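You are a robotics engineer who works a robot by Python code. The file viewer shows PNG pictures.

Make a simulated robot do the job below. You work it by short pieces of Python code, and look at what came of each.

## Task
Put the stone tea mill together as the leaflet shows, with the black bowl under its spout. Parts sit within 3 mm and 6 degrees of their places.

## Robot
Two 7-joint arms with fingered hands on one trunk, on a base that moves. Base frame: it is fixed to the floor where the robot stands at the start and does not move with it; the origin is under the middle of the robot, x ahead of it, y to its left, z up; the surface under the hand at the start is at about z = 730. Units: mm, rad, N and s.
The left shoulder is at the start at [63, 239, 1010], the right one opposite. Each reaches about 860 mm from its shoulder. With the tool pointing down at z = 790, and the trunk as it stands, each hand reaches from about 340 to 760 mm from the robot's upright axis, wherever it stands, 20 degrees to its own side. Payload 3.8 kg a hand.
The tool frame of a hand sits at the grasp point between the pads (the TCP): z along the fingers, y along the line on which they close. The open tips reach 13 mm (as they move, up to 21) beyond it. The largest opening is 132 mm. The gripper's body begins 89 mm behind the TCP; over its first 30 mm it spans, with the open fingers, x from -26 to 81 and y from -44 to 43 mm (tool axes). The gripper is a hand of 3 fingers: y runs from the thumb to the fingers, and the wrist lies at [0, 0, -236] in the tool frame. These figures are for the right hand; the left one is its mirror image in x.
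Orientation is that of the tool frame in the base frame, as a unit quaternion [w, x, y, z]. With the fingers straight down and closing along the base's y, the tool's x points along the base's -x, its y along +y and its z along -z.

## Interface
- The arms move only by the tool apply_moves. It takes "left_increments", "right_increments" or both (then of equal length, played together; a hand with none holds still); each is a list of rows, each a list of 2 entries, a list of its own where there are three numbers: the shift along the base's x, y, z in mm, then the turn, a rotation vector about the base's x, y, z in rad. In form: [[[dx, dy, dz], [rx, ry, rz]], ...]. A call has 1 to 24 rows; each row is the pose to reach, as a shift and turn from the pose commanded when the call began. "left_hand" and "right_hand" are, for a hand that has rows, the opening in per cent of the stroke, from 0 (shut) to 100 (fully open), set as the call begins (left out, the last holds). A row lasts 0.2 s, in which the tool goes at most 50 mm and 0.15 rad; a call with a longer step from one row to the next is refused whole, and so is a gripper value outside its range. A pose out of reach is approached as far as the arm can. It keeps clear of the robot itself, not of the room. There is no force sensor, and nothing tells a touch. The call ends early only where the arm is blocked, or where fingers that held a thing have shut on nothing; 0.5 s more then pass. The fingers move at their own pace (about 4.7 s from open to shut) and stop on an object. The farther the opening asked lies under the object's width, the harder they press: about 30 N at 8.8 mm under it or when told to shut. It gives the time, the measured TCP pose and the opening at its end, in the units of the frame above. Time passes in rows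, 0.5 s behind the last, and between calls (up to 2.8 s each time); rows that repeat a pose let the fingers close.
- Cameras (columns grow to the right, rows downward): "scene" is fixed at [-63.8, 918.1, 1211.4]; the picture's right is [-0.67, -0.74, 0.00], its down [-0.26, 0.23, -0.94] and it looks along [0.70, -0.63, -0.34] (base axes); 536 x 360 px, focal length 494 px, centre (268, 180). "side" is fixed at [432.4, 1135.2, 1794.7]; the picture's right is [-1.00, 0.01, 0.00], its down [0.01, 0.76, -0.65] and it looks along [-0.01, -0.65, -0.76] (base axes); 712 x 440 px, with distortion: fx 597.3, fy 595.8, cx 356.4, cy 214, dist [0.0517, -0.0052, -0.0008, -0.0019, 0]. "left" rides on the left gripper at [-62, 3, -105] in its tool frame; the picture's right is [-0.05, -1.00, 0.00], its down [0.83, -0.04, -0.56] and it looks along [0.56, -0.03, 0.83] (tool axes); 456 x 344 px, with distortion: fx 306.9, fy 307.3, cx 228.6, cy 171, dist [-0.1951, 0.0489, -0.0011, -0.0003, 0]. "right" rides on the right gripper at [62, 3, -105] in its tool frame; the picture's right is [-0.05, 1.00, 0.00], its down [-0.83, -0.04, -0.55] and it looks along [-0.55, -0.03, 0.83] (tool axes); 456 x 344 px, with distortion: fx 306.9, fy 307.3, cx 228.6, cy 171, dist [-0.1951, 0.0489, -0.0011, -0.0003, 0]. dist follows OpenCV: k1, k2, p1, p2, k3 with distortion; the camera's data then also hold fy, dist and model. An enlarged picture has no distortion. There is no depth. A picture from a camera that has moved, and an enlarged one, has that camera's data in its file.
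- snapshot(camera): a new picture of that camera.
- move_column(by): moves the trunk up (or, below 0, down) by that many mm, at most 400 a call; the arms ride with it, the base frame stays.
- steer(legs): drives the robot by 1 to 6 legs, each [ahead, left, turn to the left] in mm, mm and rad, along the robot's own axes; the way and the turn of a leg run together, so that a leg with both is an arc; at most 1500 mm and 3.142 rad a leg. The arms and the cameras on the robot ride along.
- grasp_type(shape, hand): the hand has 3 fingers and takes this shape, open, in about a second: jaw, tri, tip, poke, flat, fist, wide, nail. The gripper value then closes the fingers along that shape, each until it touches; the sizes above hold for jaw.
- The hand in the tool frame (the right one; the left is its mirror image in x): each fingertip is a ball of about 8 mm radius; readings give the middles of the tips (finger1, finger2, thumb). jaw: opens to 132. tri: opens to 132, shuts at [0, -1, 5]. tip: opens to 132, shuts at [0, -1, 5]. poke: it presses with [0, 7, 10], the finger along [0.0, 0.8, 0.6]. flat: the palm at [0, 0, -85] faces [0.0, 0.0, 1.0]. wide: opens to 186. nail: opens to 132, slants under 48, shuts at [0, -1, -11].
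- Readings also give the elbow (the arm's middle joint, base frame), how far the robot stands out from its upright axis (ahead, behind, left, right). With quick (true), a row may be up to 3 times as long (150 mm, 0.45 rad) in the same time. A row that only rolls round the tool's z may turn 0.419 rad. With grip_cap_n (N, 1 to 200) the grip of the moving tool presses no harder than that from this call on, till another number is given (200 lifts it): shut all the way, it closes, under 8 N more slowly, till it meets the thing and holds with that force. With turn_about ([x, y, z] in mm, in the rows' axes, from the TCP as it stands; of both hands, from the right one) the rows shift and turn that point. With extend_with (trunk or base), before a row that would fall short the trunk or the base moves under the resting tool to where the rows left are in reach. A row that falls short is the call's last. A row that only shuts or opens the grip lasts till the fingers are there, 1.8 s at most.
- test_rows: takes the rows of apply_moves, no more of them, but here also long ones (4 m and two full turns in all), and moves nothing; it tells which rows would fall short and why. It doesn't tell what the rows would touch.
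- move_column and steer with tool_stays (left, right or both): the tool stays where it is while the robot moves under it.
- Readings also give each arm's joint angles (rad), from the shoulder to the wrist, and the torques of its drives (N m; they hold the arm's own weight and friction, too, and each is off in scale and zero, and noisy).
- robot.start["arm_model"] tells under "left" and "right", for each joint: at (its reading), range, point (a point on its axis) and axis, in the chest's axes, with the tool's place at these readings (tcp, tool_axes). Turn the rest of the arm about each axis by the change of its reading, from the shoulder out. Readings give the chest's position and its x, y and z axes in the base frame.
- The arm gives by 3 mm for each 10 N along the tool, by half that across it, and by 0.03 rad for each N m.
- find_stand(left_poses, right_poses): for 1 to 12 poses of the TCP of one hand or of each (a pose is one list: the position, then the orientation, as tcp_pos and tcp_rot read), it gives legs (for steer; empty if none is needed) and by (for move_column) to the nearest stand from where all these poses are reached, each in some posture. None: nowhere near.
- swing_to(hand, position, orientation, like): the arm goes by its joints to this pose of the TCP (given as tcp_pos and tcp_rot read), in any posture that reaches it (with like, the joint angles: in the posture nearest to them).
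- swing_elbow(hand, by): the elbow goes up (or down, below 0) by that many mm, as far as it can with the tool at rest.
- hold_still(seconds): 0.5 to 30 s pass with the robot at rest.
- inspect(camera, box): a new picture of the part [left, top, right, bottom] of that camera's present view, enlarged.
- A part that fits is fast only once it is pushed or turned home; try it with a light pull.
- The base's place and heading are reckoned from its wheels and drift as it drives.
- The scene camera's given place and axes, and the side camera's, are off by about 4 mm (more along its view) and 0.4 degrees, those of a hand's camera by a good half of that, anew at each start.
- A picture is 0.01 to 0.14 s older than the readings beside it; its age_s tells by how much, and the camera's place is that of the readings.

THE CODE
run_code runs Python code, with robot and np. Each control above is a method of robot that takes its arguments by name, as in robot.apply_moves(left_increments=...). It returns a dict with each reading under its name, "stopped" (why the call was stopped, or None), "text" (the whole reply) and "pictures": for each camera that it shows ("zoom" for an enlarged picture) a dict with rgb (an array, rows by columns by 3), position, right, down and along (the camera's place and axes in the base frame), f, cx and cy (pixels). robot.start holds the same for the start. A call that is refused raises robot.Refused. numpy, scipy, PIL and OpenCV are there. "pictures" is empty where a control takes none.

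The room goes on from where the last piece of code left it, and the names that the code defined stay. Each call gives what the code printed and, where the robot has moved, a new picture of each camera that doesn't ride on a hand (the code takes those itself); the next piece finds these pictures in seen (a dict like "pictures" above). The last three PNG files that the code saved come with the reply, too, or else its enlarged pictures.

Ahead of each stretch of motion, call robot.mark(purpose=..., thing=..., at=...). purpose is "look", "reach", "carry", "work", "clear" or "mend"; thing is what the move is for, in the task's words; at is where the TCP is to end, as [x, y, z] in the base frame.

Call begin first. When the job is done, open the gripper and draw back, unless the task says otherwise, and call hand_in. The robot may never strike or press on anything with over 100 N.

Request:
begin()

```text
The code runs in /workdir/runs/start0.
time_s: 0.0
left_tcp_pos: [292.8, 453.8, 1025.7]
left_tcp_rot: [0.003, 0.001, 1.0, 0.0]
left_gripper_width: 132.0
left_shape: jaw
left_fingertips: [[-11.7, 74.2, 5.0], [12.5, 73.9, 5.3], [0.0, -75.0, 4.4]]
left_joint angles: [-1.161, 1.576, 2.3, 1.929, -1.026, 2.011, -1.129]
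left_joint torques: [0.78, -2.46, 6.01, -1.78, -0.15, -0.01, 0.02]
left_elbow: [47.2, 545.3, 1121.1]
right_tcp_pos: [437.7, 40.5, 972.7]
right_tcp_rot: [0.001, 0.0, 1.0, 0.001]
right_gripper_width: 131.8
right_shape: jaw
right_fingertips: [[11.8, 73.8, 5.0], [-12.6, 74.2, 5.4], [-0.6, -74.7, 3.8]]
right_joint angles: [2.276, 0.565, -0.904, 1.592, 1.772, -2.011, 0.038]
right_joint torques: [11.99, 2.85, 5.27, -1.2, -0.03, -0.05, -0.05]
right_elbow: [419.3, -227.4, 1080.0]
trunk travel left (down, up): [-299.0, 182.0]
robot x, y, heading: [1.2, 1.1, -0.003]
stands out: [499.0, 290.0, 617.0, 307.0]
chest position: [55.7, -0.3, 1001.9]
chest axes: [[0.843, 0.0, -0.538], [0.0, 1.0, 0.0], [0.538, 0.0, 0.843]]
at 0 s; pictures: scene, side
```

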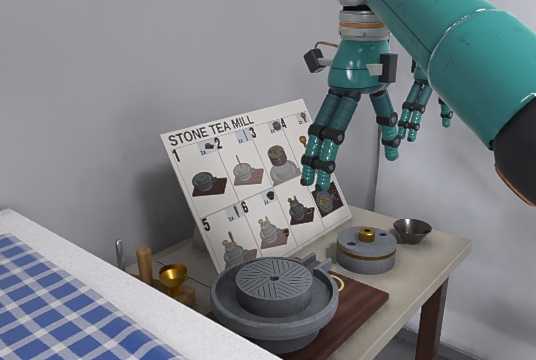

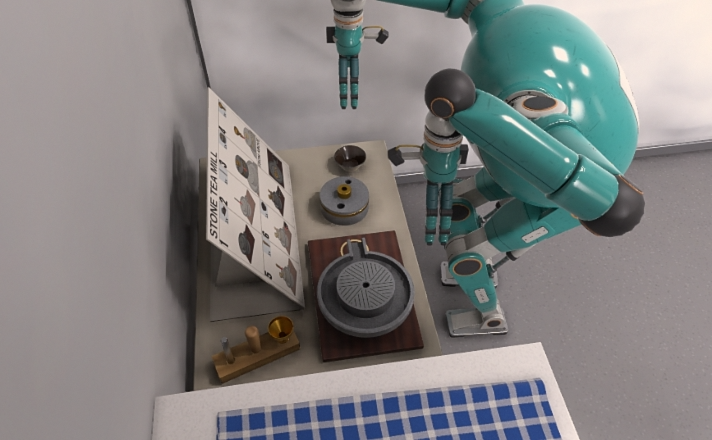

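```python
from PIL import Image
import json
def save(p,name,scale=1):
    im=Image.fromarray(p['rgb'].astype(np.uint8))
    if scale!=1: im=im.resize((int(im.width*scale),int(im.height*scale)),Image.LANCZOS)
    im.save(name)
r=robot.inspect(camera='scene',box=[150,90,370,290])
print(r['text']); z=r['pictures']['zoom']; print({k:v for k,v in z.items() if k!='rgb'}, z['rgb'].shape)
save(z,'a.png')
r=robot.inspect(camera='scene',box=[165,110,275,210]); save(r['pictures']['zoom'],'b.png')
r=robot.inspect(camera='scene',box=[245,100,345,200]); save(r['pictures']['zoom'],'c.png')
print(robot.start.keys())
print(robot.start['arm_model'])
```

```text
1.80 times; it has an f, cx and cy of its own
{'position': array([ -63.8,  918.1, 1211.4]), 'right': array([-0.6708, -0.7416,  0.    ]), 'down': array([-0.2558,  0.2314, -0.9386]), 'along': array([ 0.6961, -0.6297, -0.3449]), 'f': 890.2, 'cx': 282.4, 'cy': 162.0, 'age_s': 0.03} (360, 536, 3)
dict_keys(['stopped', 'text', 'time_s', 'left_tcp_pos', 'left_tcp_rot', 'left_gripper_width', 'left_shape', 'left_fingertips', 'left_joint angles', 'left_joint torques', 'left_elbow', 'right_tcp_pos', 'right_tcp_rot', 'right_gripper_width', 'right_shape', 'right_fingertips', 'right_joint angles', 'right_joint torques', 'right_elbow', 'trunk travel left (down, up)', 'robot x, y, heading', 'stands out', 'chest position', 'chest axes', 'pictures', 'arm_model'])
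{'left': {'at': [-1.15995, 1.57673, 2.29965, 1.92824, -1.02625, 2.00992, -1.12923], 'range': [[-1.15192, 2.96706], [-0.40143, 2.56563], [-2.56563, 2.56563], [0.03491, 2.51327], [-2.86234, 2.86234], [-2.00713, 2.00713], [-3.00197, 3.00197]], 'point': [[20.0, 173.9, 0.0], [1.3, 239.3, 11.7], [-24.4, 331.0, 28.4], [-72.9, 543.4, 94.5], [-32.7, 532.3, 185.0], [59.8, 454.1, 347.2], [89.6, 454.0, 300.9]], 'axis': [[0.0, -0.9553, -0.2955], [0.3993, 0.2709, -0.8759], [0.2657, -0.9485, -0.1723], [0.8823, 0.3113, -0.3532], [-0.457, 0.3864, -0.8012], [0.3605, 0.9039, 0.2303], [-0.5417, 0.0018, 0.8406]], 'slides': [False, False, False, False, False, False, False], 'tcp': [187.8, 453.6, 148.5], 'tool_axes': [[-0.8406, 0.0005, -0.5417], [0.0014, 1.0, -0.0013], [0.5417, -0.0018, -0.8406]]}, 'right': {'at': [2.27573, 0.56531, -0.90443, 1.59191, 1.77238, -2.0101, 0.03927], 'range': [[-1.15192, 2.96706], [-0.40143, 2.56563], [-2.56563, 2.56563], [0.03491, 2.51327], [-2.86234, 2.86234], [-2.00713, 2.00713], [-3.00197, 3.00197]], 'point': [[20.0, -173.9, 0.0], [35.5, -233.0, 32.1], [106.6, -239.3, 97.4], [265.3, -227.5, 260.2], [262.2, -142.7, 312.6], [209.8, 40.3, 381.2], [239.4, 40.3, 334.9]], 'axis': [[0.0, -0.9553, 0.2955], [0.648, -0.2251, -0.7276], [0.735, -0.0657, 0.6749], [-0.6329, -0.424, 0.6479], [-0.259, 0.9045, 0.3389], [0.8416, 0.0392, 0.5387], [0.5391, -0.0002, -0.8422]], 'slides': [False, False, False, False, False, False, False], 'tcp': [337.2, 40.3, 182.1], 'tool_axes': [[-0.8422, 0.0001, -0.5391], [0.0002, 1.0, -0.0001], [0.5391, -0.0002, -0.8422]]}}
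at 0 s; pictures: a.png, b.png, c.png
```

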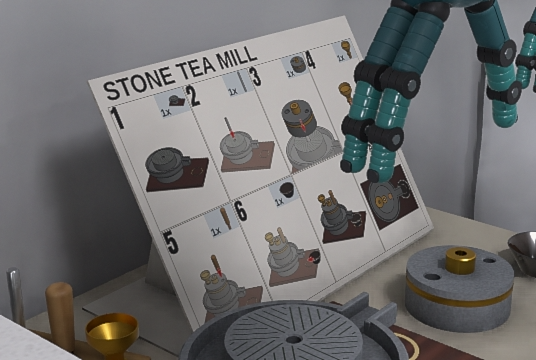

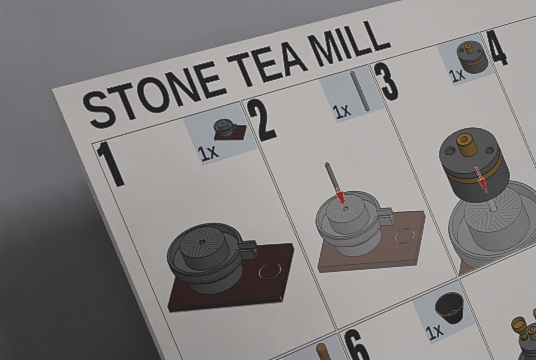

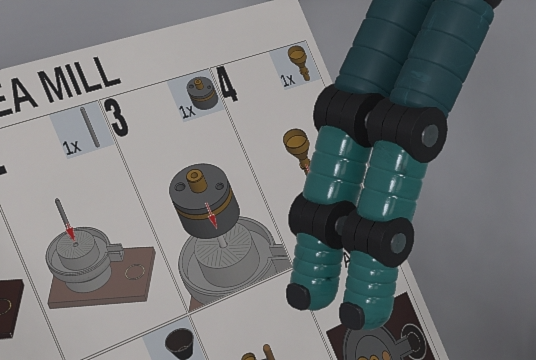

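```python
r=robot.inspect(camera='scene',box=[195,190,300,275]); save(r['pictures']['zoom'],'a.png',2)
r=robot.inspect(camera='scene',box=[270,170,360,240]); save(r['pictures']['zoom'],'b.png',2)
r=robot.inspect(camera='side',box=[190,85,320,315]); save(r['pictures']['zoom'],'c.png',2)
```

```text
at 0 s; pictures: a.png, b.png, c.png
```

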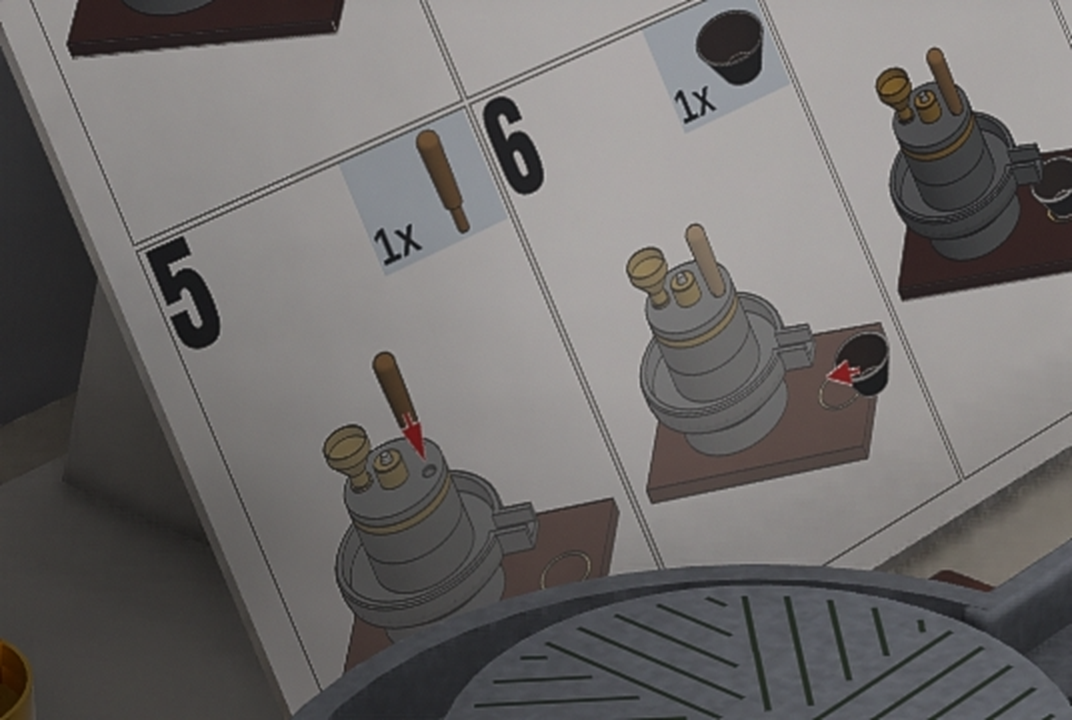

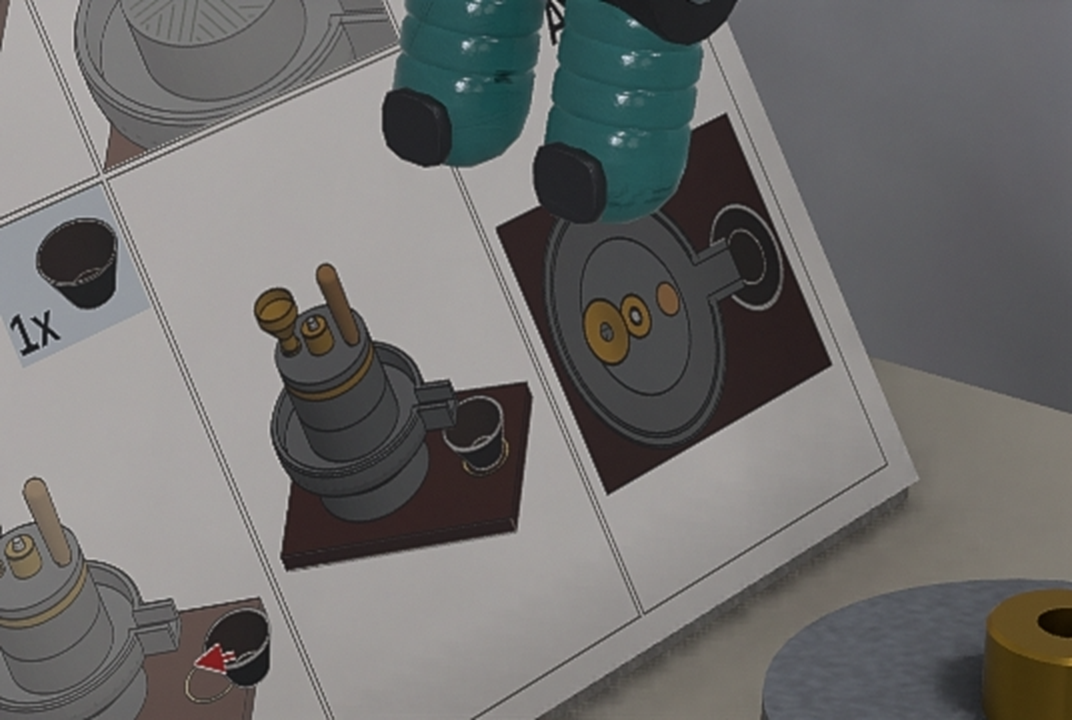

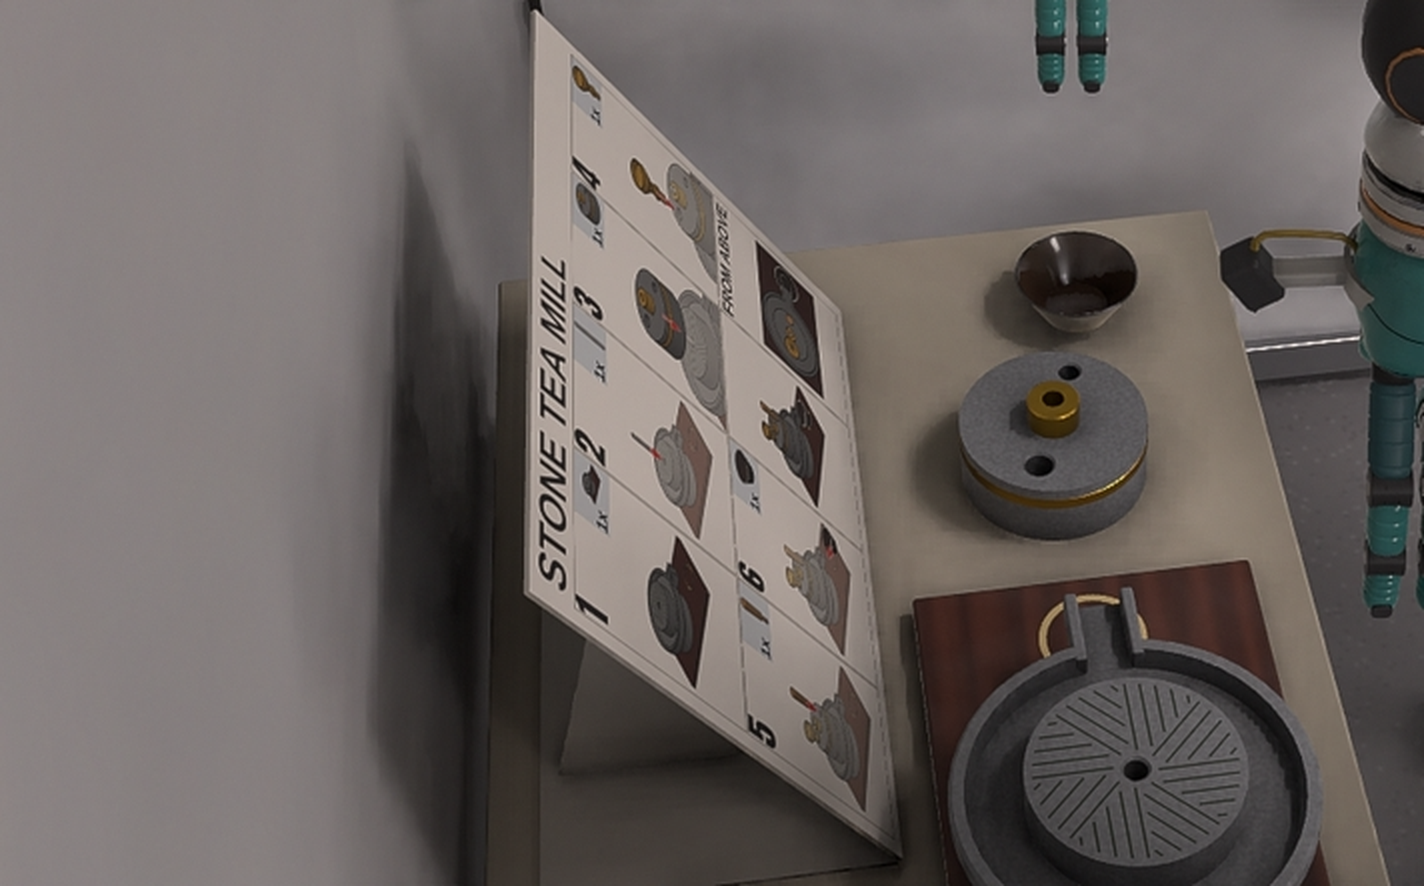

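```python
for c,n in (('left','a.png'),('right','b.png')):
    r=robot.snapshot(camera=c); p=r['pictures'][c]; save(p,n,2); print({k:v for k,v in p.items() if k!='rgb'})
```

```text
{'position': array([ 356.4,  456.6, 1130.3]), 'right': array([ 0.0503, -0.9988,  0.0032]), 'down': array([-0.8329, -0.0403,  0.552 ]), 'along': array([-0.5512, -0.0304, -0.8339]), 'f': 306.9, 'cx': 228.6, 'cy': 171.0, 'fy': 307.3, 'dist': array([-0.1951,  0.0489, -0.0011, -0.0003,  0.    ]), 'model': 'radial', 'age_s': 0.034}
{'position': array([ 375.1,   43. , 1076.7]), 'right': array([5.240e-02, 9.986e-01, 2.000e-04]), 'down': array([ 0.8287, -0.0435,  0.558 ]), 'along': array([ 0.5572, -0.0292, -0.8298]), 'f': 306.9, 'cx': 228.6, 'cy': 171.0, 'fy': 307.3, 'dist': array([-0.1951,  0.0489, -0.0011, -0.0003,  0.    ]), 'model': 'radial', 'age_s': 0.02}
at 0 s; pictures: a.png, b.png
```

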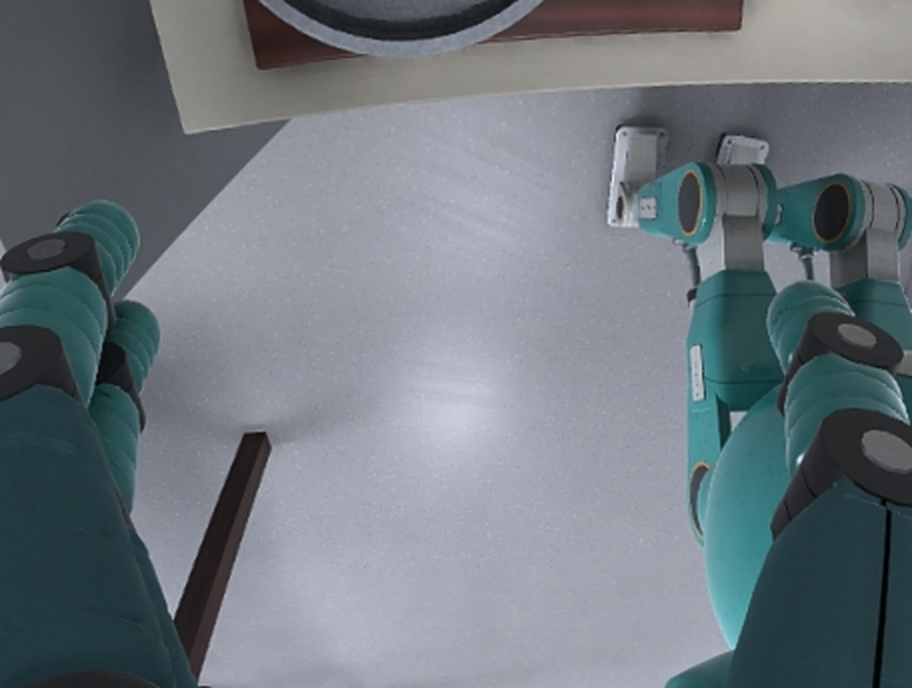

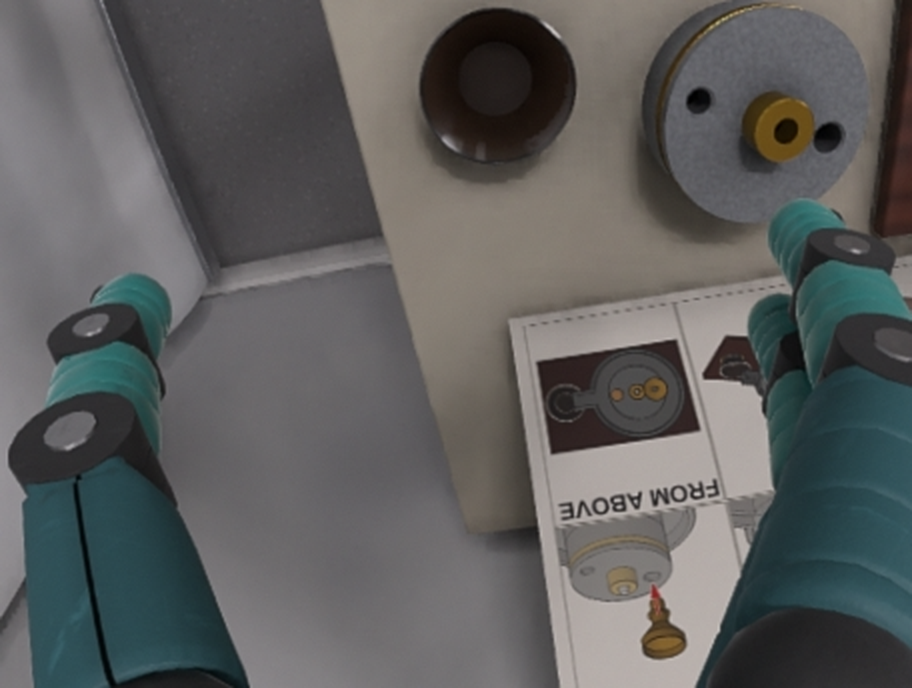

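```python
Z={}
def zoom(cam,box,name,fn=None,scale=2):
    r=robot.inspect(camera=cam,box=box); p=r['pictures']['zoom']; Z[name]=p
    if fn: save(p,fn,scale)
    return p
p=zoom('right',[255,150,375,245],'leaf_top'); Image.fromarray(p['rgb'][::-1,::-1].astype(np.uint8)).resize((912,688),Image.LANCZOS).save('a.png')
p=zoom('right',[255,245,375,340],'leaf_4'); Image.fromarray(p['rgb'][::-1,::-1].astype(np.uint8)).resize((912,688),Image.LANCZOS).save('b.png')
p=zoom('side',[200,305,320,390],'rack_side','c.png')
print({k:v for k,v in p.items() if k!='rgb'})
```

```text
{'position': array([ 432.4, 1135.2, 1794.7]), 'right': array([-1.    ,  0.0099,  0.    ]), 'down': array([ 0.0075,  0.7595, -0.6504]), 'along': array([-0.0064, -0.6504, -0.7596]), 'f': 3112.0, 'cx': 855.0, 'cy': -473.0, 'age_s': 0.04}
at 0 s; pictures: a.png, b.png, c.png
```

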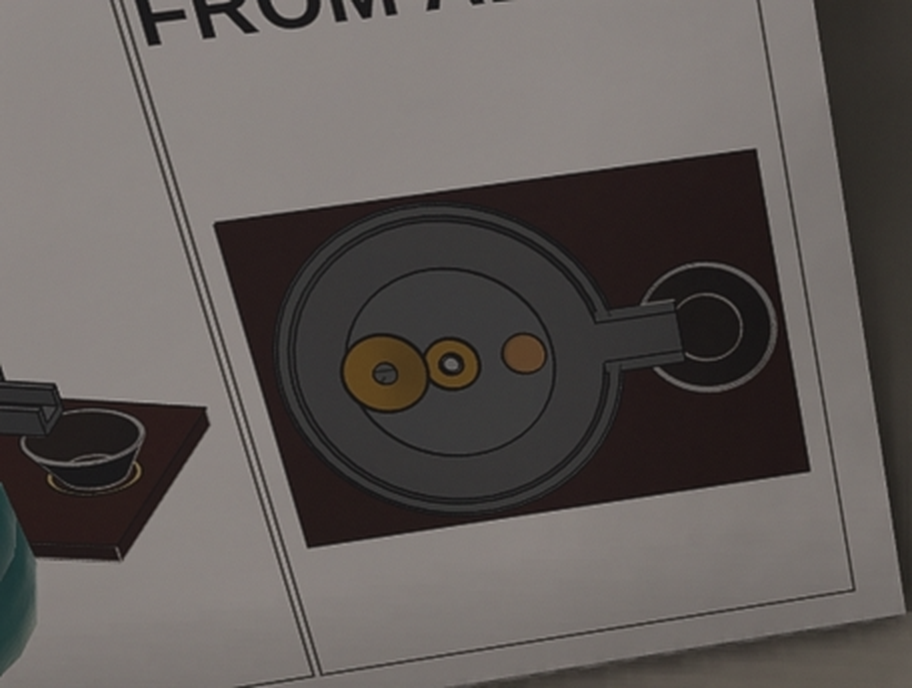

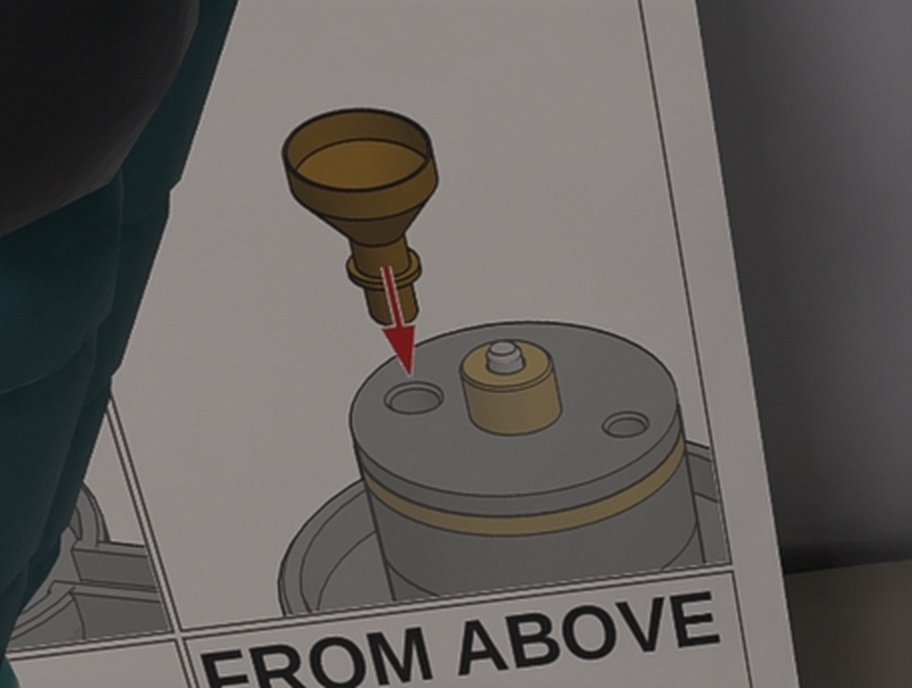

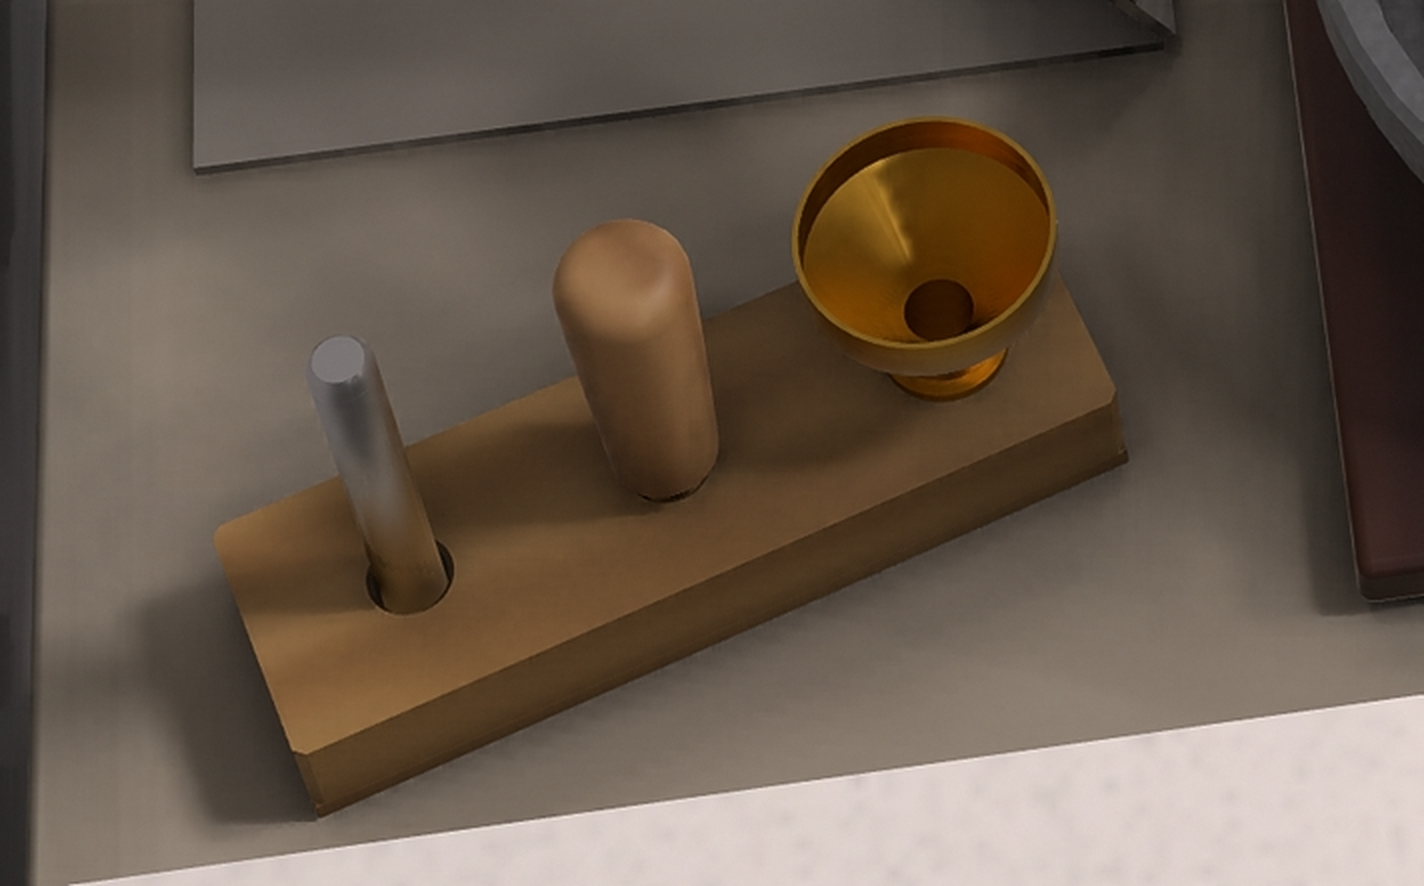

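```python
p=zoom('scene',[105,230,205,310],'rack_scene','a.png')
p=zoom('side',[305,225,425,345],'base_side','b.png')
p=zoom('scene',[205,240,355,350],'base_scene','c.png')
```

```text
at 0 s; pictures: a.png, b.png, c.png
```

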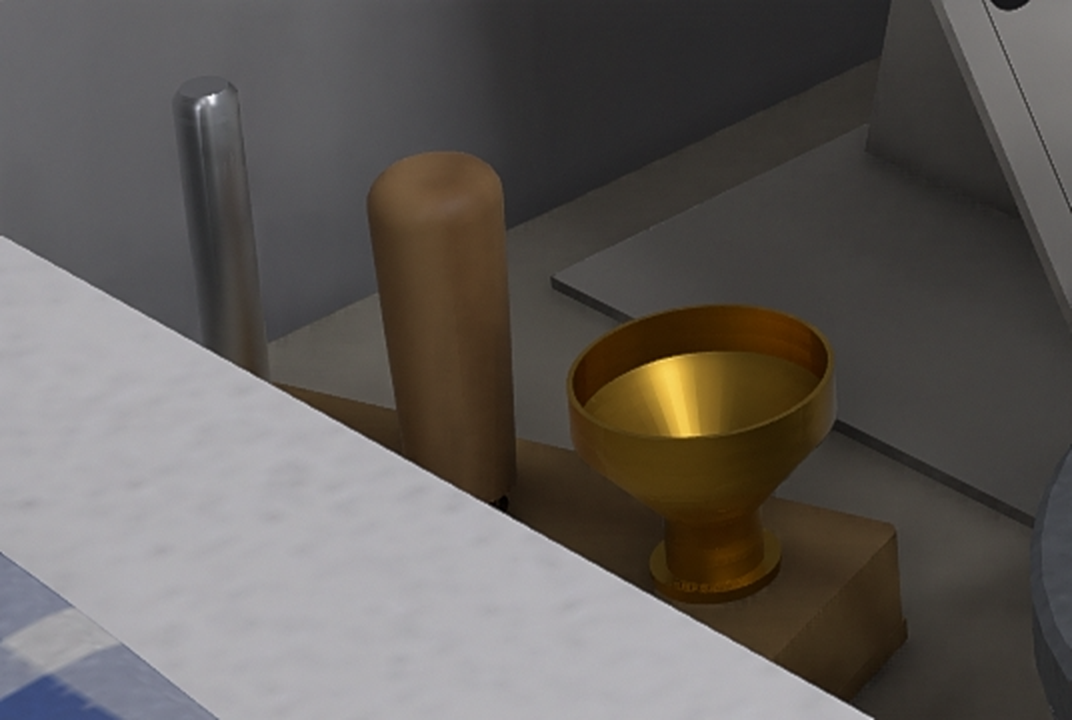

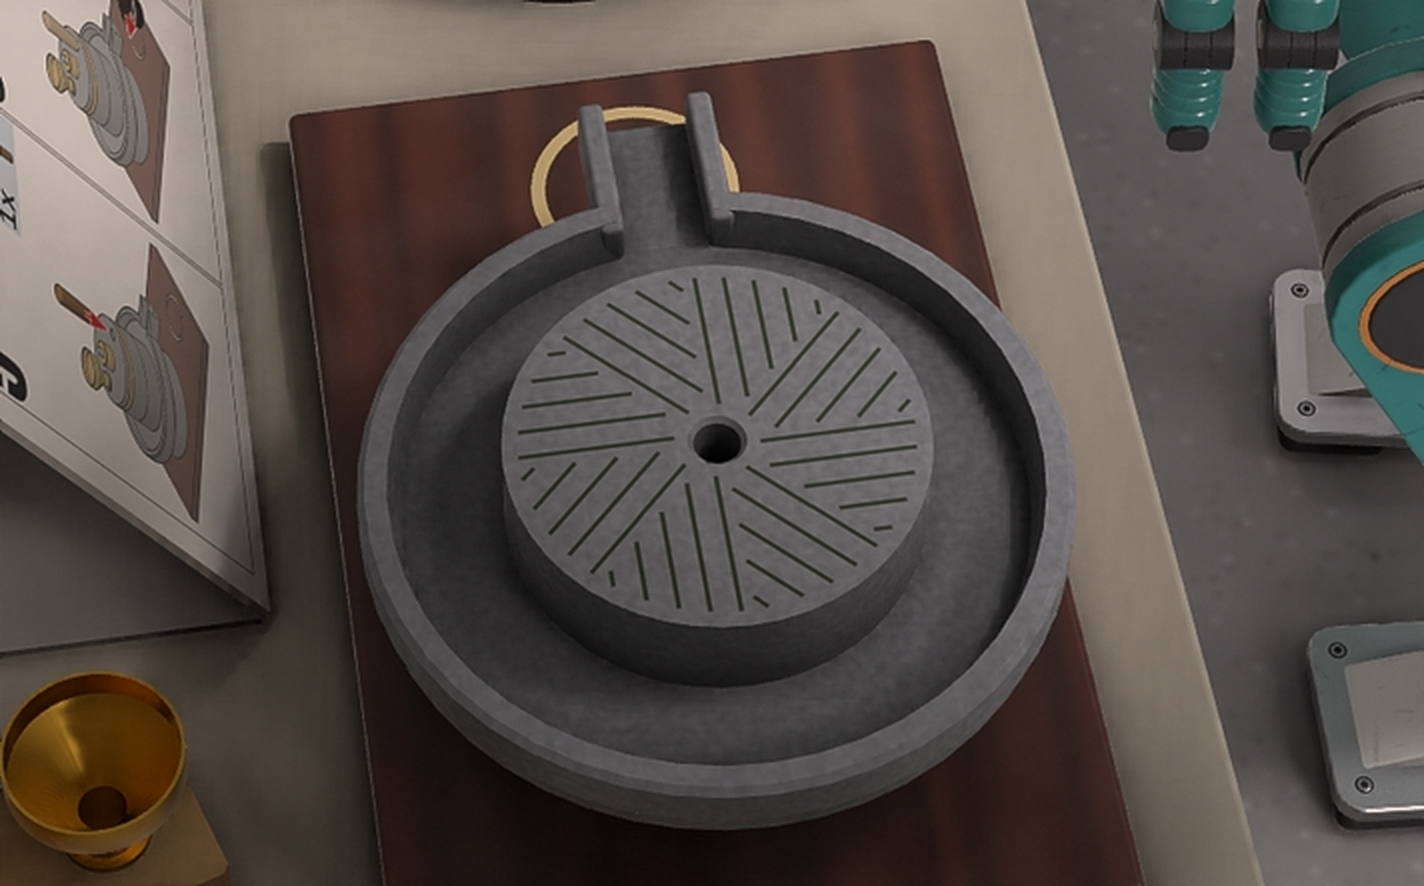

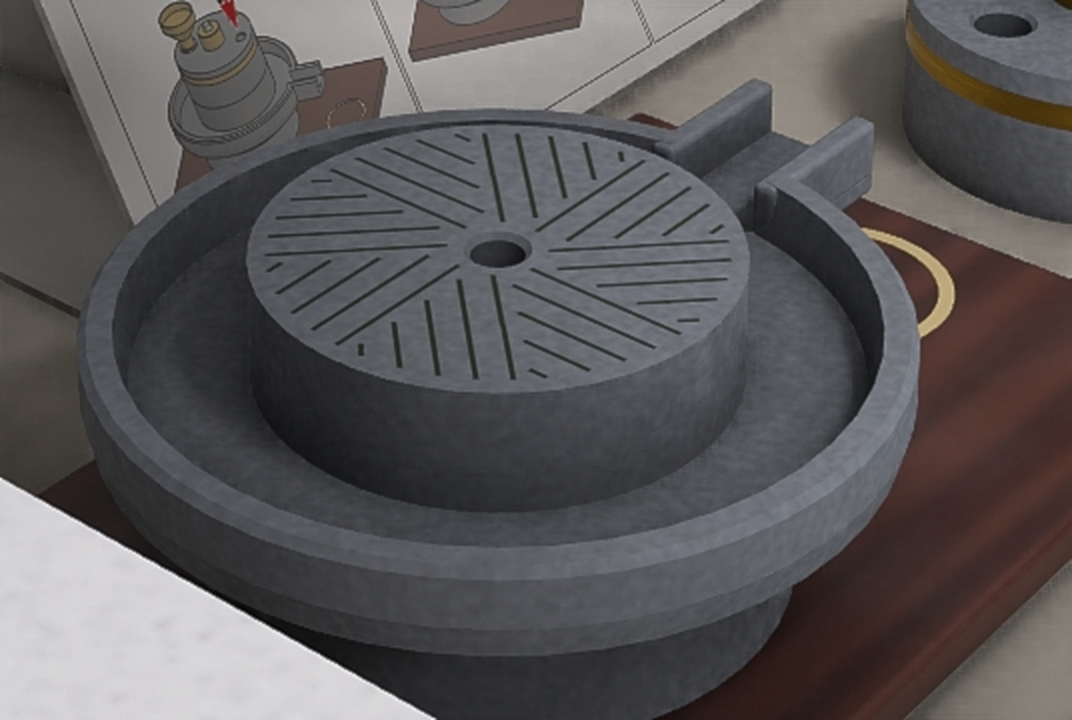

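```python
p=zoom('scene',[330,205,440,285],'stone_scene','a.png')
p=zoom('side',[300,138,400,230],'stone_side','b.png')
p=zoom('right',[200,0,445,130],'stone_right','c.png',3)
```

```text
at 0 s; pictures: a.png, b.png, c.png
```

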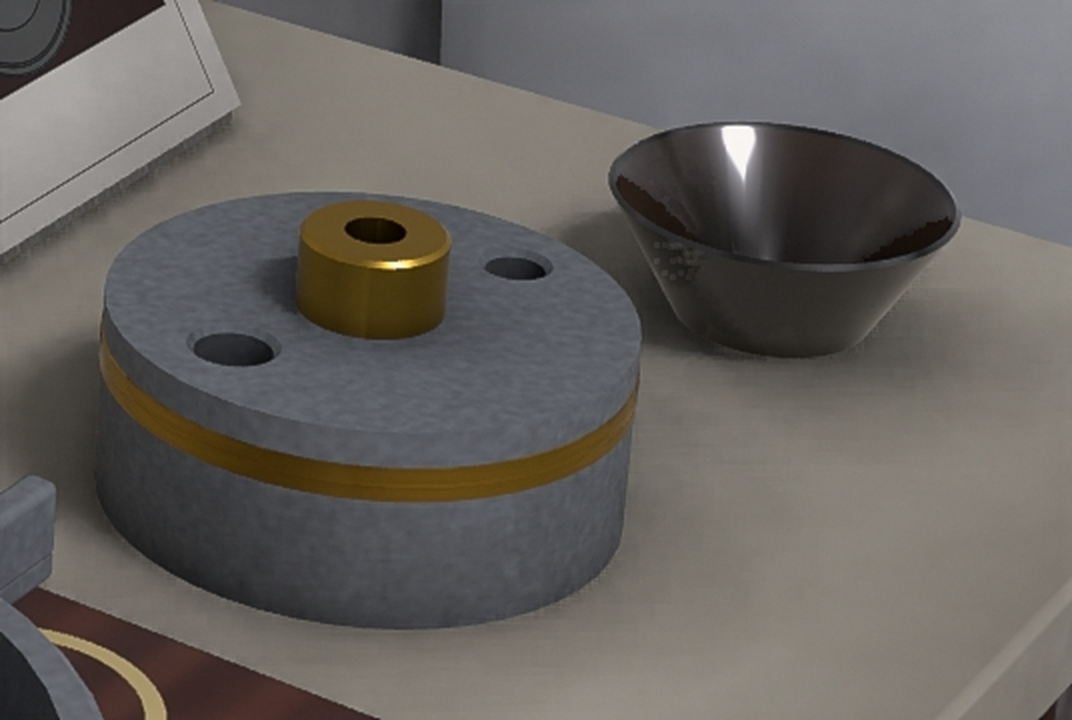

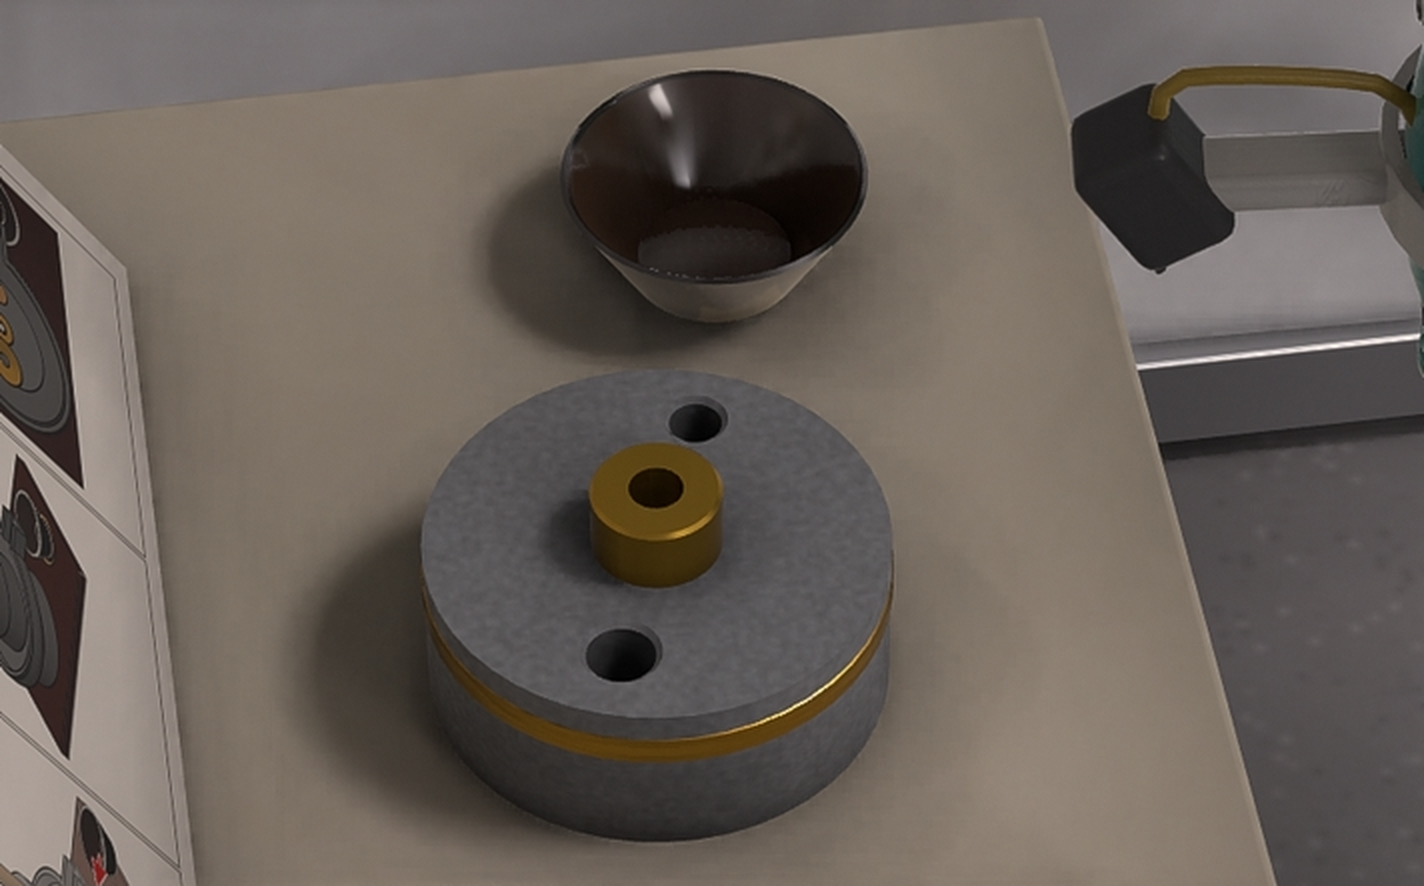

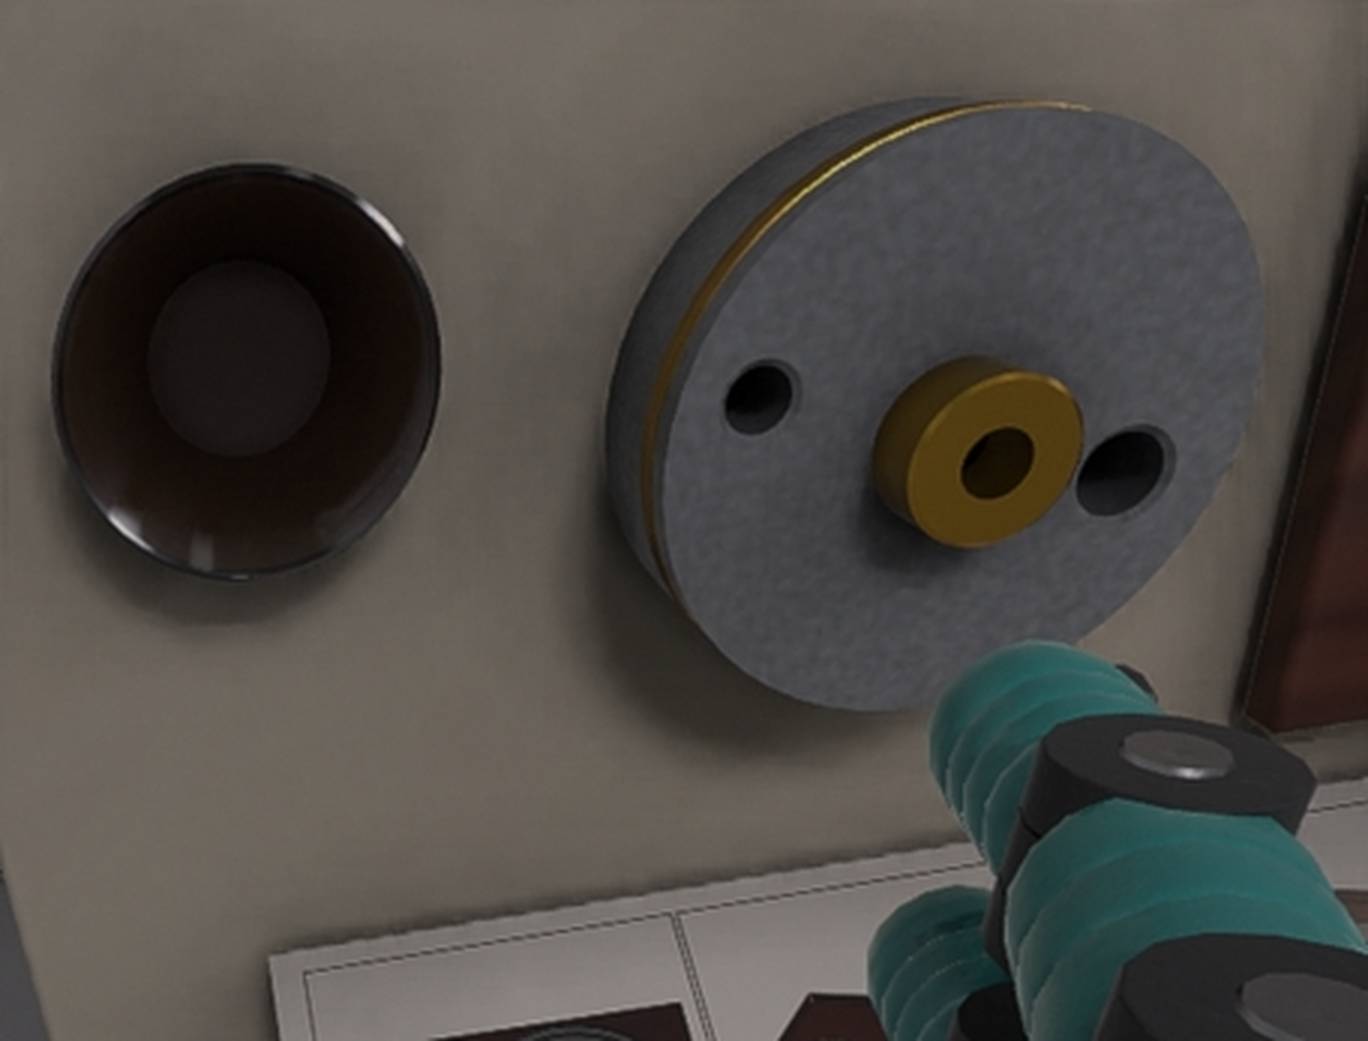

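```python
from scipy.spatial.transform import Rotation as Rot
from scipy.optimize import least_squares
import cv2
np.set_printoptions(precision=2,suppress=True,linewidth=160)
def ray(p,u,v,s=2):
    u=u/s; v=v/s
    if 'dist' in p and p.get('dist') is not None:
        K=np.array([[p['f'],0,p['cx']],[0,p.get('fy',p['f']),p['cy']],[0,0,1]])
        x,y=cv2.undistortPoints(np.array([[[u,v]]],float),K,np.array(p['dist'],float))[0,0]
    else:
        x=(u-p['cx'])/p['f']; y=(v-p['cy'])/p['f']
    d=p['along']+x*p['right']+y*p['down']
    return np.array(p['position'],float),d/np.linalg.norm(d)
def proj(p,X,s=2):
    X=np.atleast_2d(X)-p['position']
    z=X@p['along']; x=X@p['right']/z; y=X@p['down']/z
    if 'dist' in p and p.get('dist') is not None:
        k1,k2,p1,p2,k3=p['dist']; r2=x*x+y*y; k=1+k1*r2+k2*r2*r2+k3*r2**3
        x,y=x*k+2*p1*x*y+p2*(r2+2*x*x), y*k+p1*(r2+2*y*y)+2*p2*x*y
    return np.stack([(p['f']*x+p['cx'])*s,(p.get('fy',p['f'])*y+p['cy'])*s],1)
def tri(rays):
    A=np.zeros((3,3));b=np.zeros(3)
    for o,d in rays:
        M=np.eye(3)-np.outer(d,d);A+=M;b+=M@o
    X=np.linalg.solve(A,b)
    return X,np.array([np.linalg.norm(np.cross(X-o,d)) for o,d in rays])
def onz(p,u,v,z,s=2):
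    o,d=ray(p,u,v,s); return o+d*(z-o[2])/d[2]
obs={
 'pin_top':[('rack_side',339,359,2),('rack_scene',205,87,2)],
 'handle_top':[('rack_side',621,264,2),('rack_scene',435,180,2)],
 'funnel_top':[('rack_side',925,233,2),('rack_scene',701,371,2)],
 'base_hole':[('base_side',717,440,2),('base_scene',498,250,2)],
 'hub':[('stone_side',656,488,2),('stone_scene',375,230,2),('stone_right',997,462,3)],
 'big':[('stone_side',624,653,2),('stone_scene',234,346,2),('stone_right',1126,470,3)],
 'small':[('stone_side',698,419,2),('stone_scene',518,265,2),('stone_right',763,397,3)],
 'bowl':[('stone_side',714,175,2),('stone_scene',785,196,2),('stone_right',247,371,3)],
 'spoutA':[('base_side',590,107,2),('base_scene',761,83,2)],
 'spoutB':[('base_side',698,95,2),('base_scene',863,120,2)],
 'rackcorner':[('rack_side',1060,275,2),('rack_scene',892,524,2)],
 'leafbase':[('rack_side',195,168,2),('rack_scene',552,279,2)],
 'leafcorner':[('stone_side',127,270,2),('stone_scene',240,104,2),('stone_right',270,955,3)],
}
for k,v in obs.items():
    print(k,*tri([ray(Z[n],u,w,s) for n,u,w,s in v]), tri([ray(Z[n],u,w,s) for n,u,w,s in v[:2]])[0])
```

```text
pin_top [665.16 601.81 826.69] [0.35 0.35] [665.16 601.81 826.69]
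handle_top [620.01 578.87 817.12] [0.24 0.24] [620.01 578.87 817.12]
funnel_top [570.4  555.66 788.51] [0.7 0.7] [570.4  555.66 788.51]
base_hole [407.48 480.15 818.01] [0.84 0.84] [407.48 480.15 818.01]
hub [450.13 198.42 790.84] [1.15 2.72 1.81] [450.77 194.43 787.5 ]
big [457.92 234.7  772.62] [1.16 2.7  1.8 ] [458.58 230.97 769.24]
small [440.02 159.07 773.15] [1.29 2.99 1.93] [440.78 154.26 769.35]
bowl [434.48  59.27 759.32] [2.68 2.55 1.42] [436.49  52.71 755.01]
spoutA [441.11 355.06 801.82] [0.81 0.81] [441.11 355.06 801.82]
spoutB [409.99 350.73 801.93] [1.11 1.11] [409.99 350.73 801.93]
rackcorner [548.05 537.51 753.92] [7.35 7.35] [548.05 537.51 753.92]
leafbase [723.87 502.64 723.4 ] [0.4 0.4] [723.87 502.64 723.4 ]
leafcorner [589.42  65.28 732.77] [1.59 2.53 1.31] [591.11  60.42 729.23]
at 0 s; pictures: none, as the robot has not moved
```

```python
p=zoom('scene',[280,20,470,200],'hands_scene','a.png')
p=zoom('side',[380,100,500,250],'lhand_side','b.png')
p=zoom('side',[300,0,420,115],'rhand_side','c.png')
S=robot.start['pictures']
print(tri([ray(S['scene'],7,208,1),ray(S['side'],155,397,1)]))
for uv in [(541,343),(155,397),(217,412),(543,379)]:
    print(onz(S['side'],*uv,920,1))
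for uv in [(385,141),(440,352),(194,389),(198,160),(307,241),(395,231),(424,347),(322,361)]:
    print(uv,onz(S['side'],*uv,725,1))
print(tri([ray(S['scene'],160,134,1),ray(S['side'],206,239,1)]))
print(tri([ray(S['scene'],303,99,1),ray(S['side'],209,87,1)]))
```

```text
(array([738.63, 742.65, 903.39]), array([1.06, 1.06]))
[128.71 664.89 920.  ]
[733.01 748.83 920.  ]
[636.41 773.88 920.  ]
[138.96 726.64 920.  ]
(385, 141) [345.58 -33.44 725.  ]
(440, 352) [262.66 578.45 725.  ]
(194, 389) [731.15 648.55 725.  ]
(198, 160) [823.99  34.28 725.  ]
(307, 241) [536.2 299.  725. ]
(395, 231) [335.04 271.8  725.  ]
(424, 347) [293.14 567.38 725.  ]
(322, 361) [493.75 595.33 725.  ]
(array([682.69, 497.69, 988.93]), array([1.18, 1.18]))
(array([739.35,  80.81, 988.95]), array([0.23, 0.23]))
at 0 s; pictures: a.png, b.png, c.png
```

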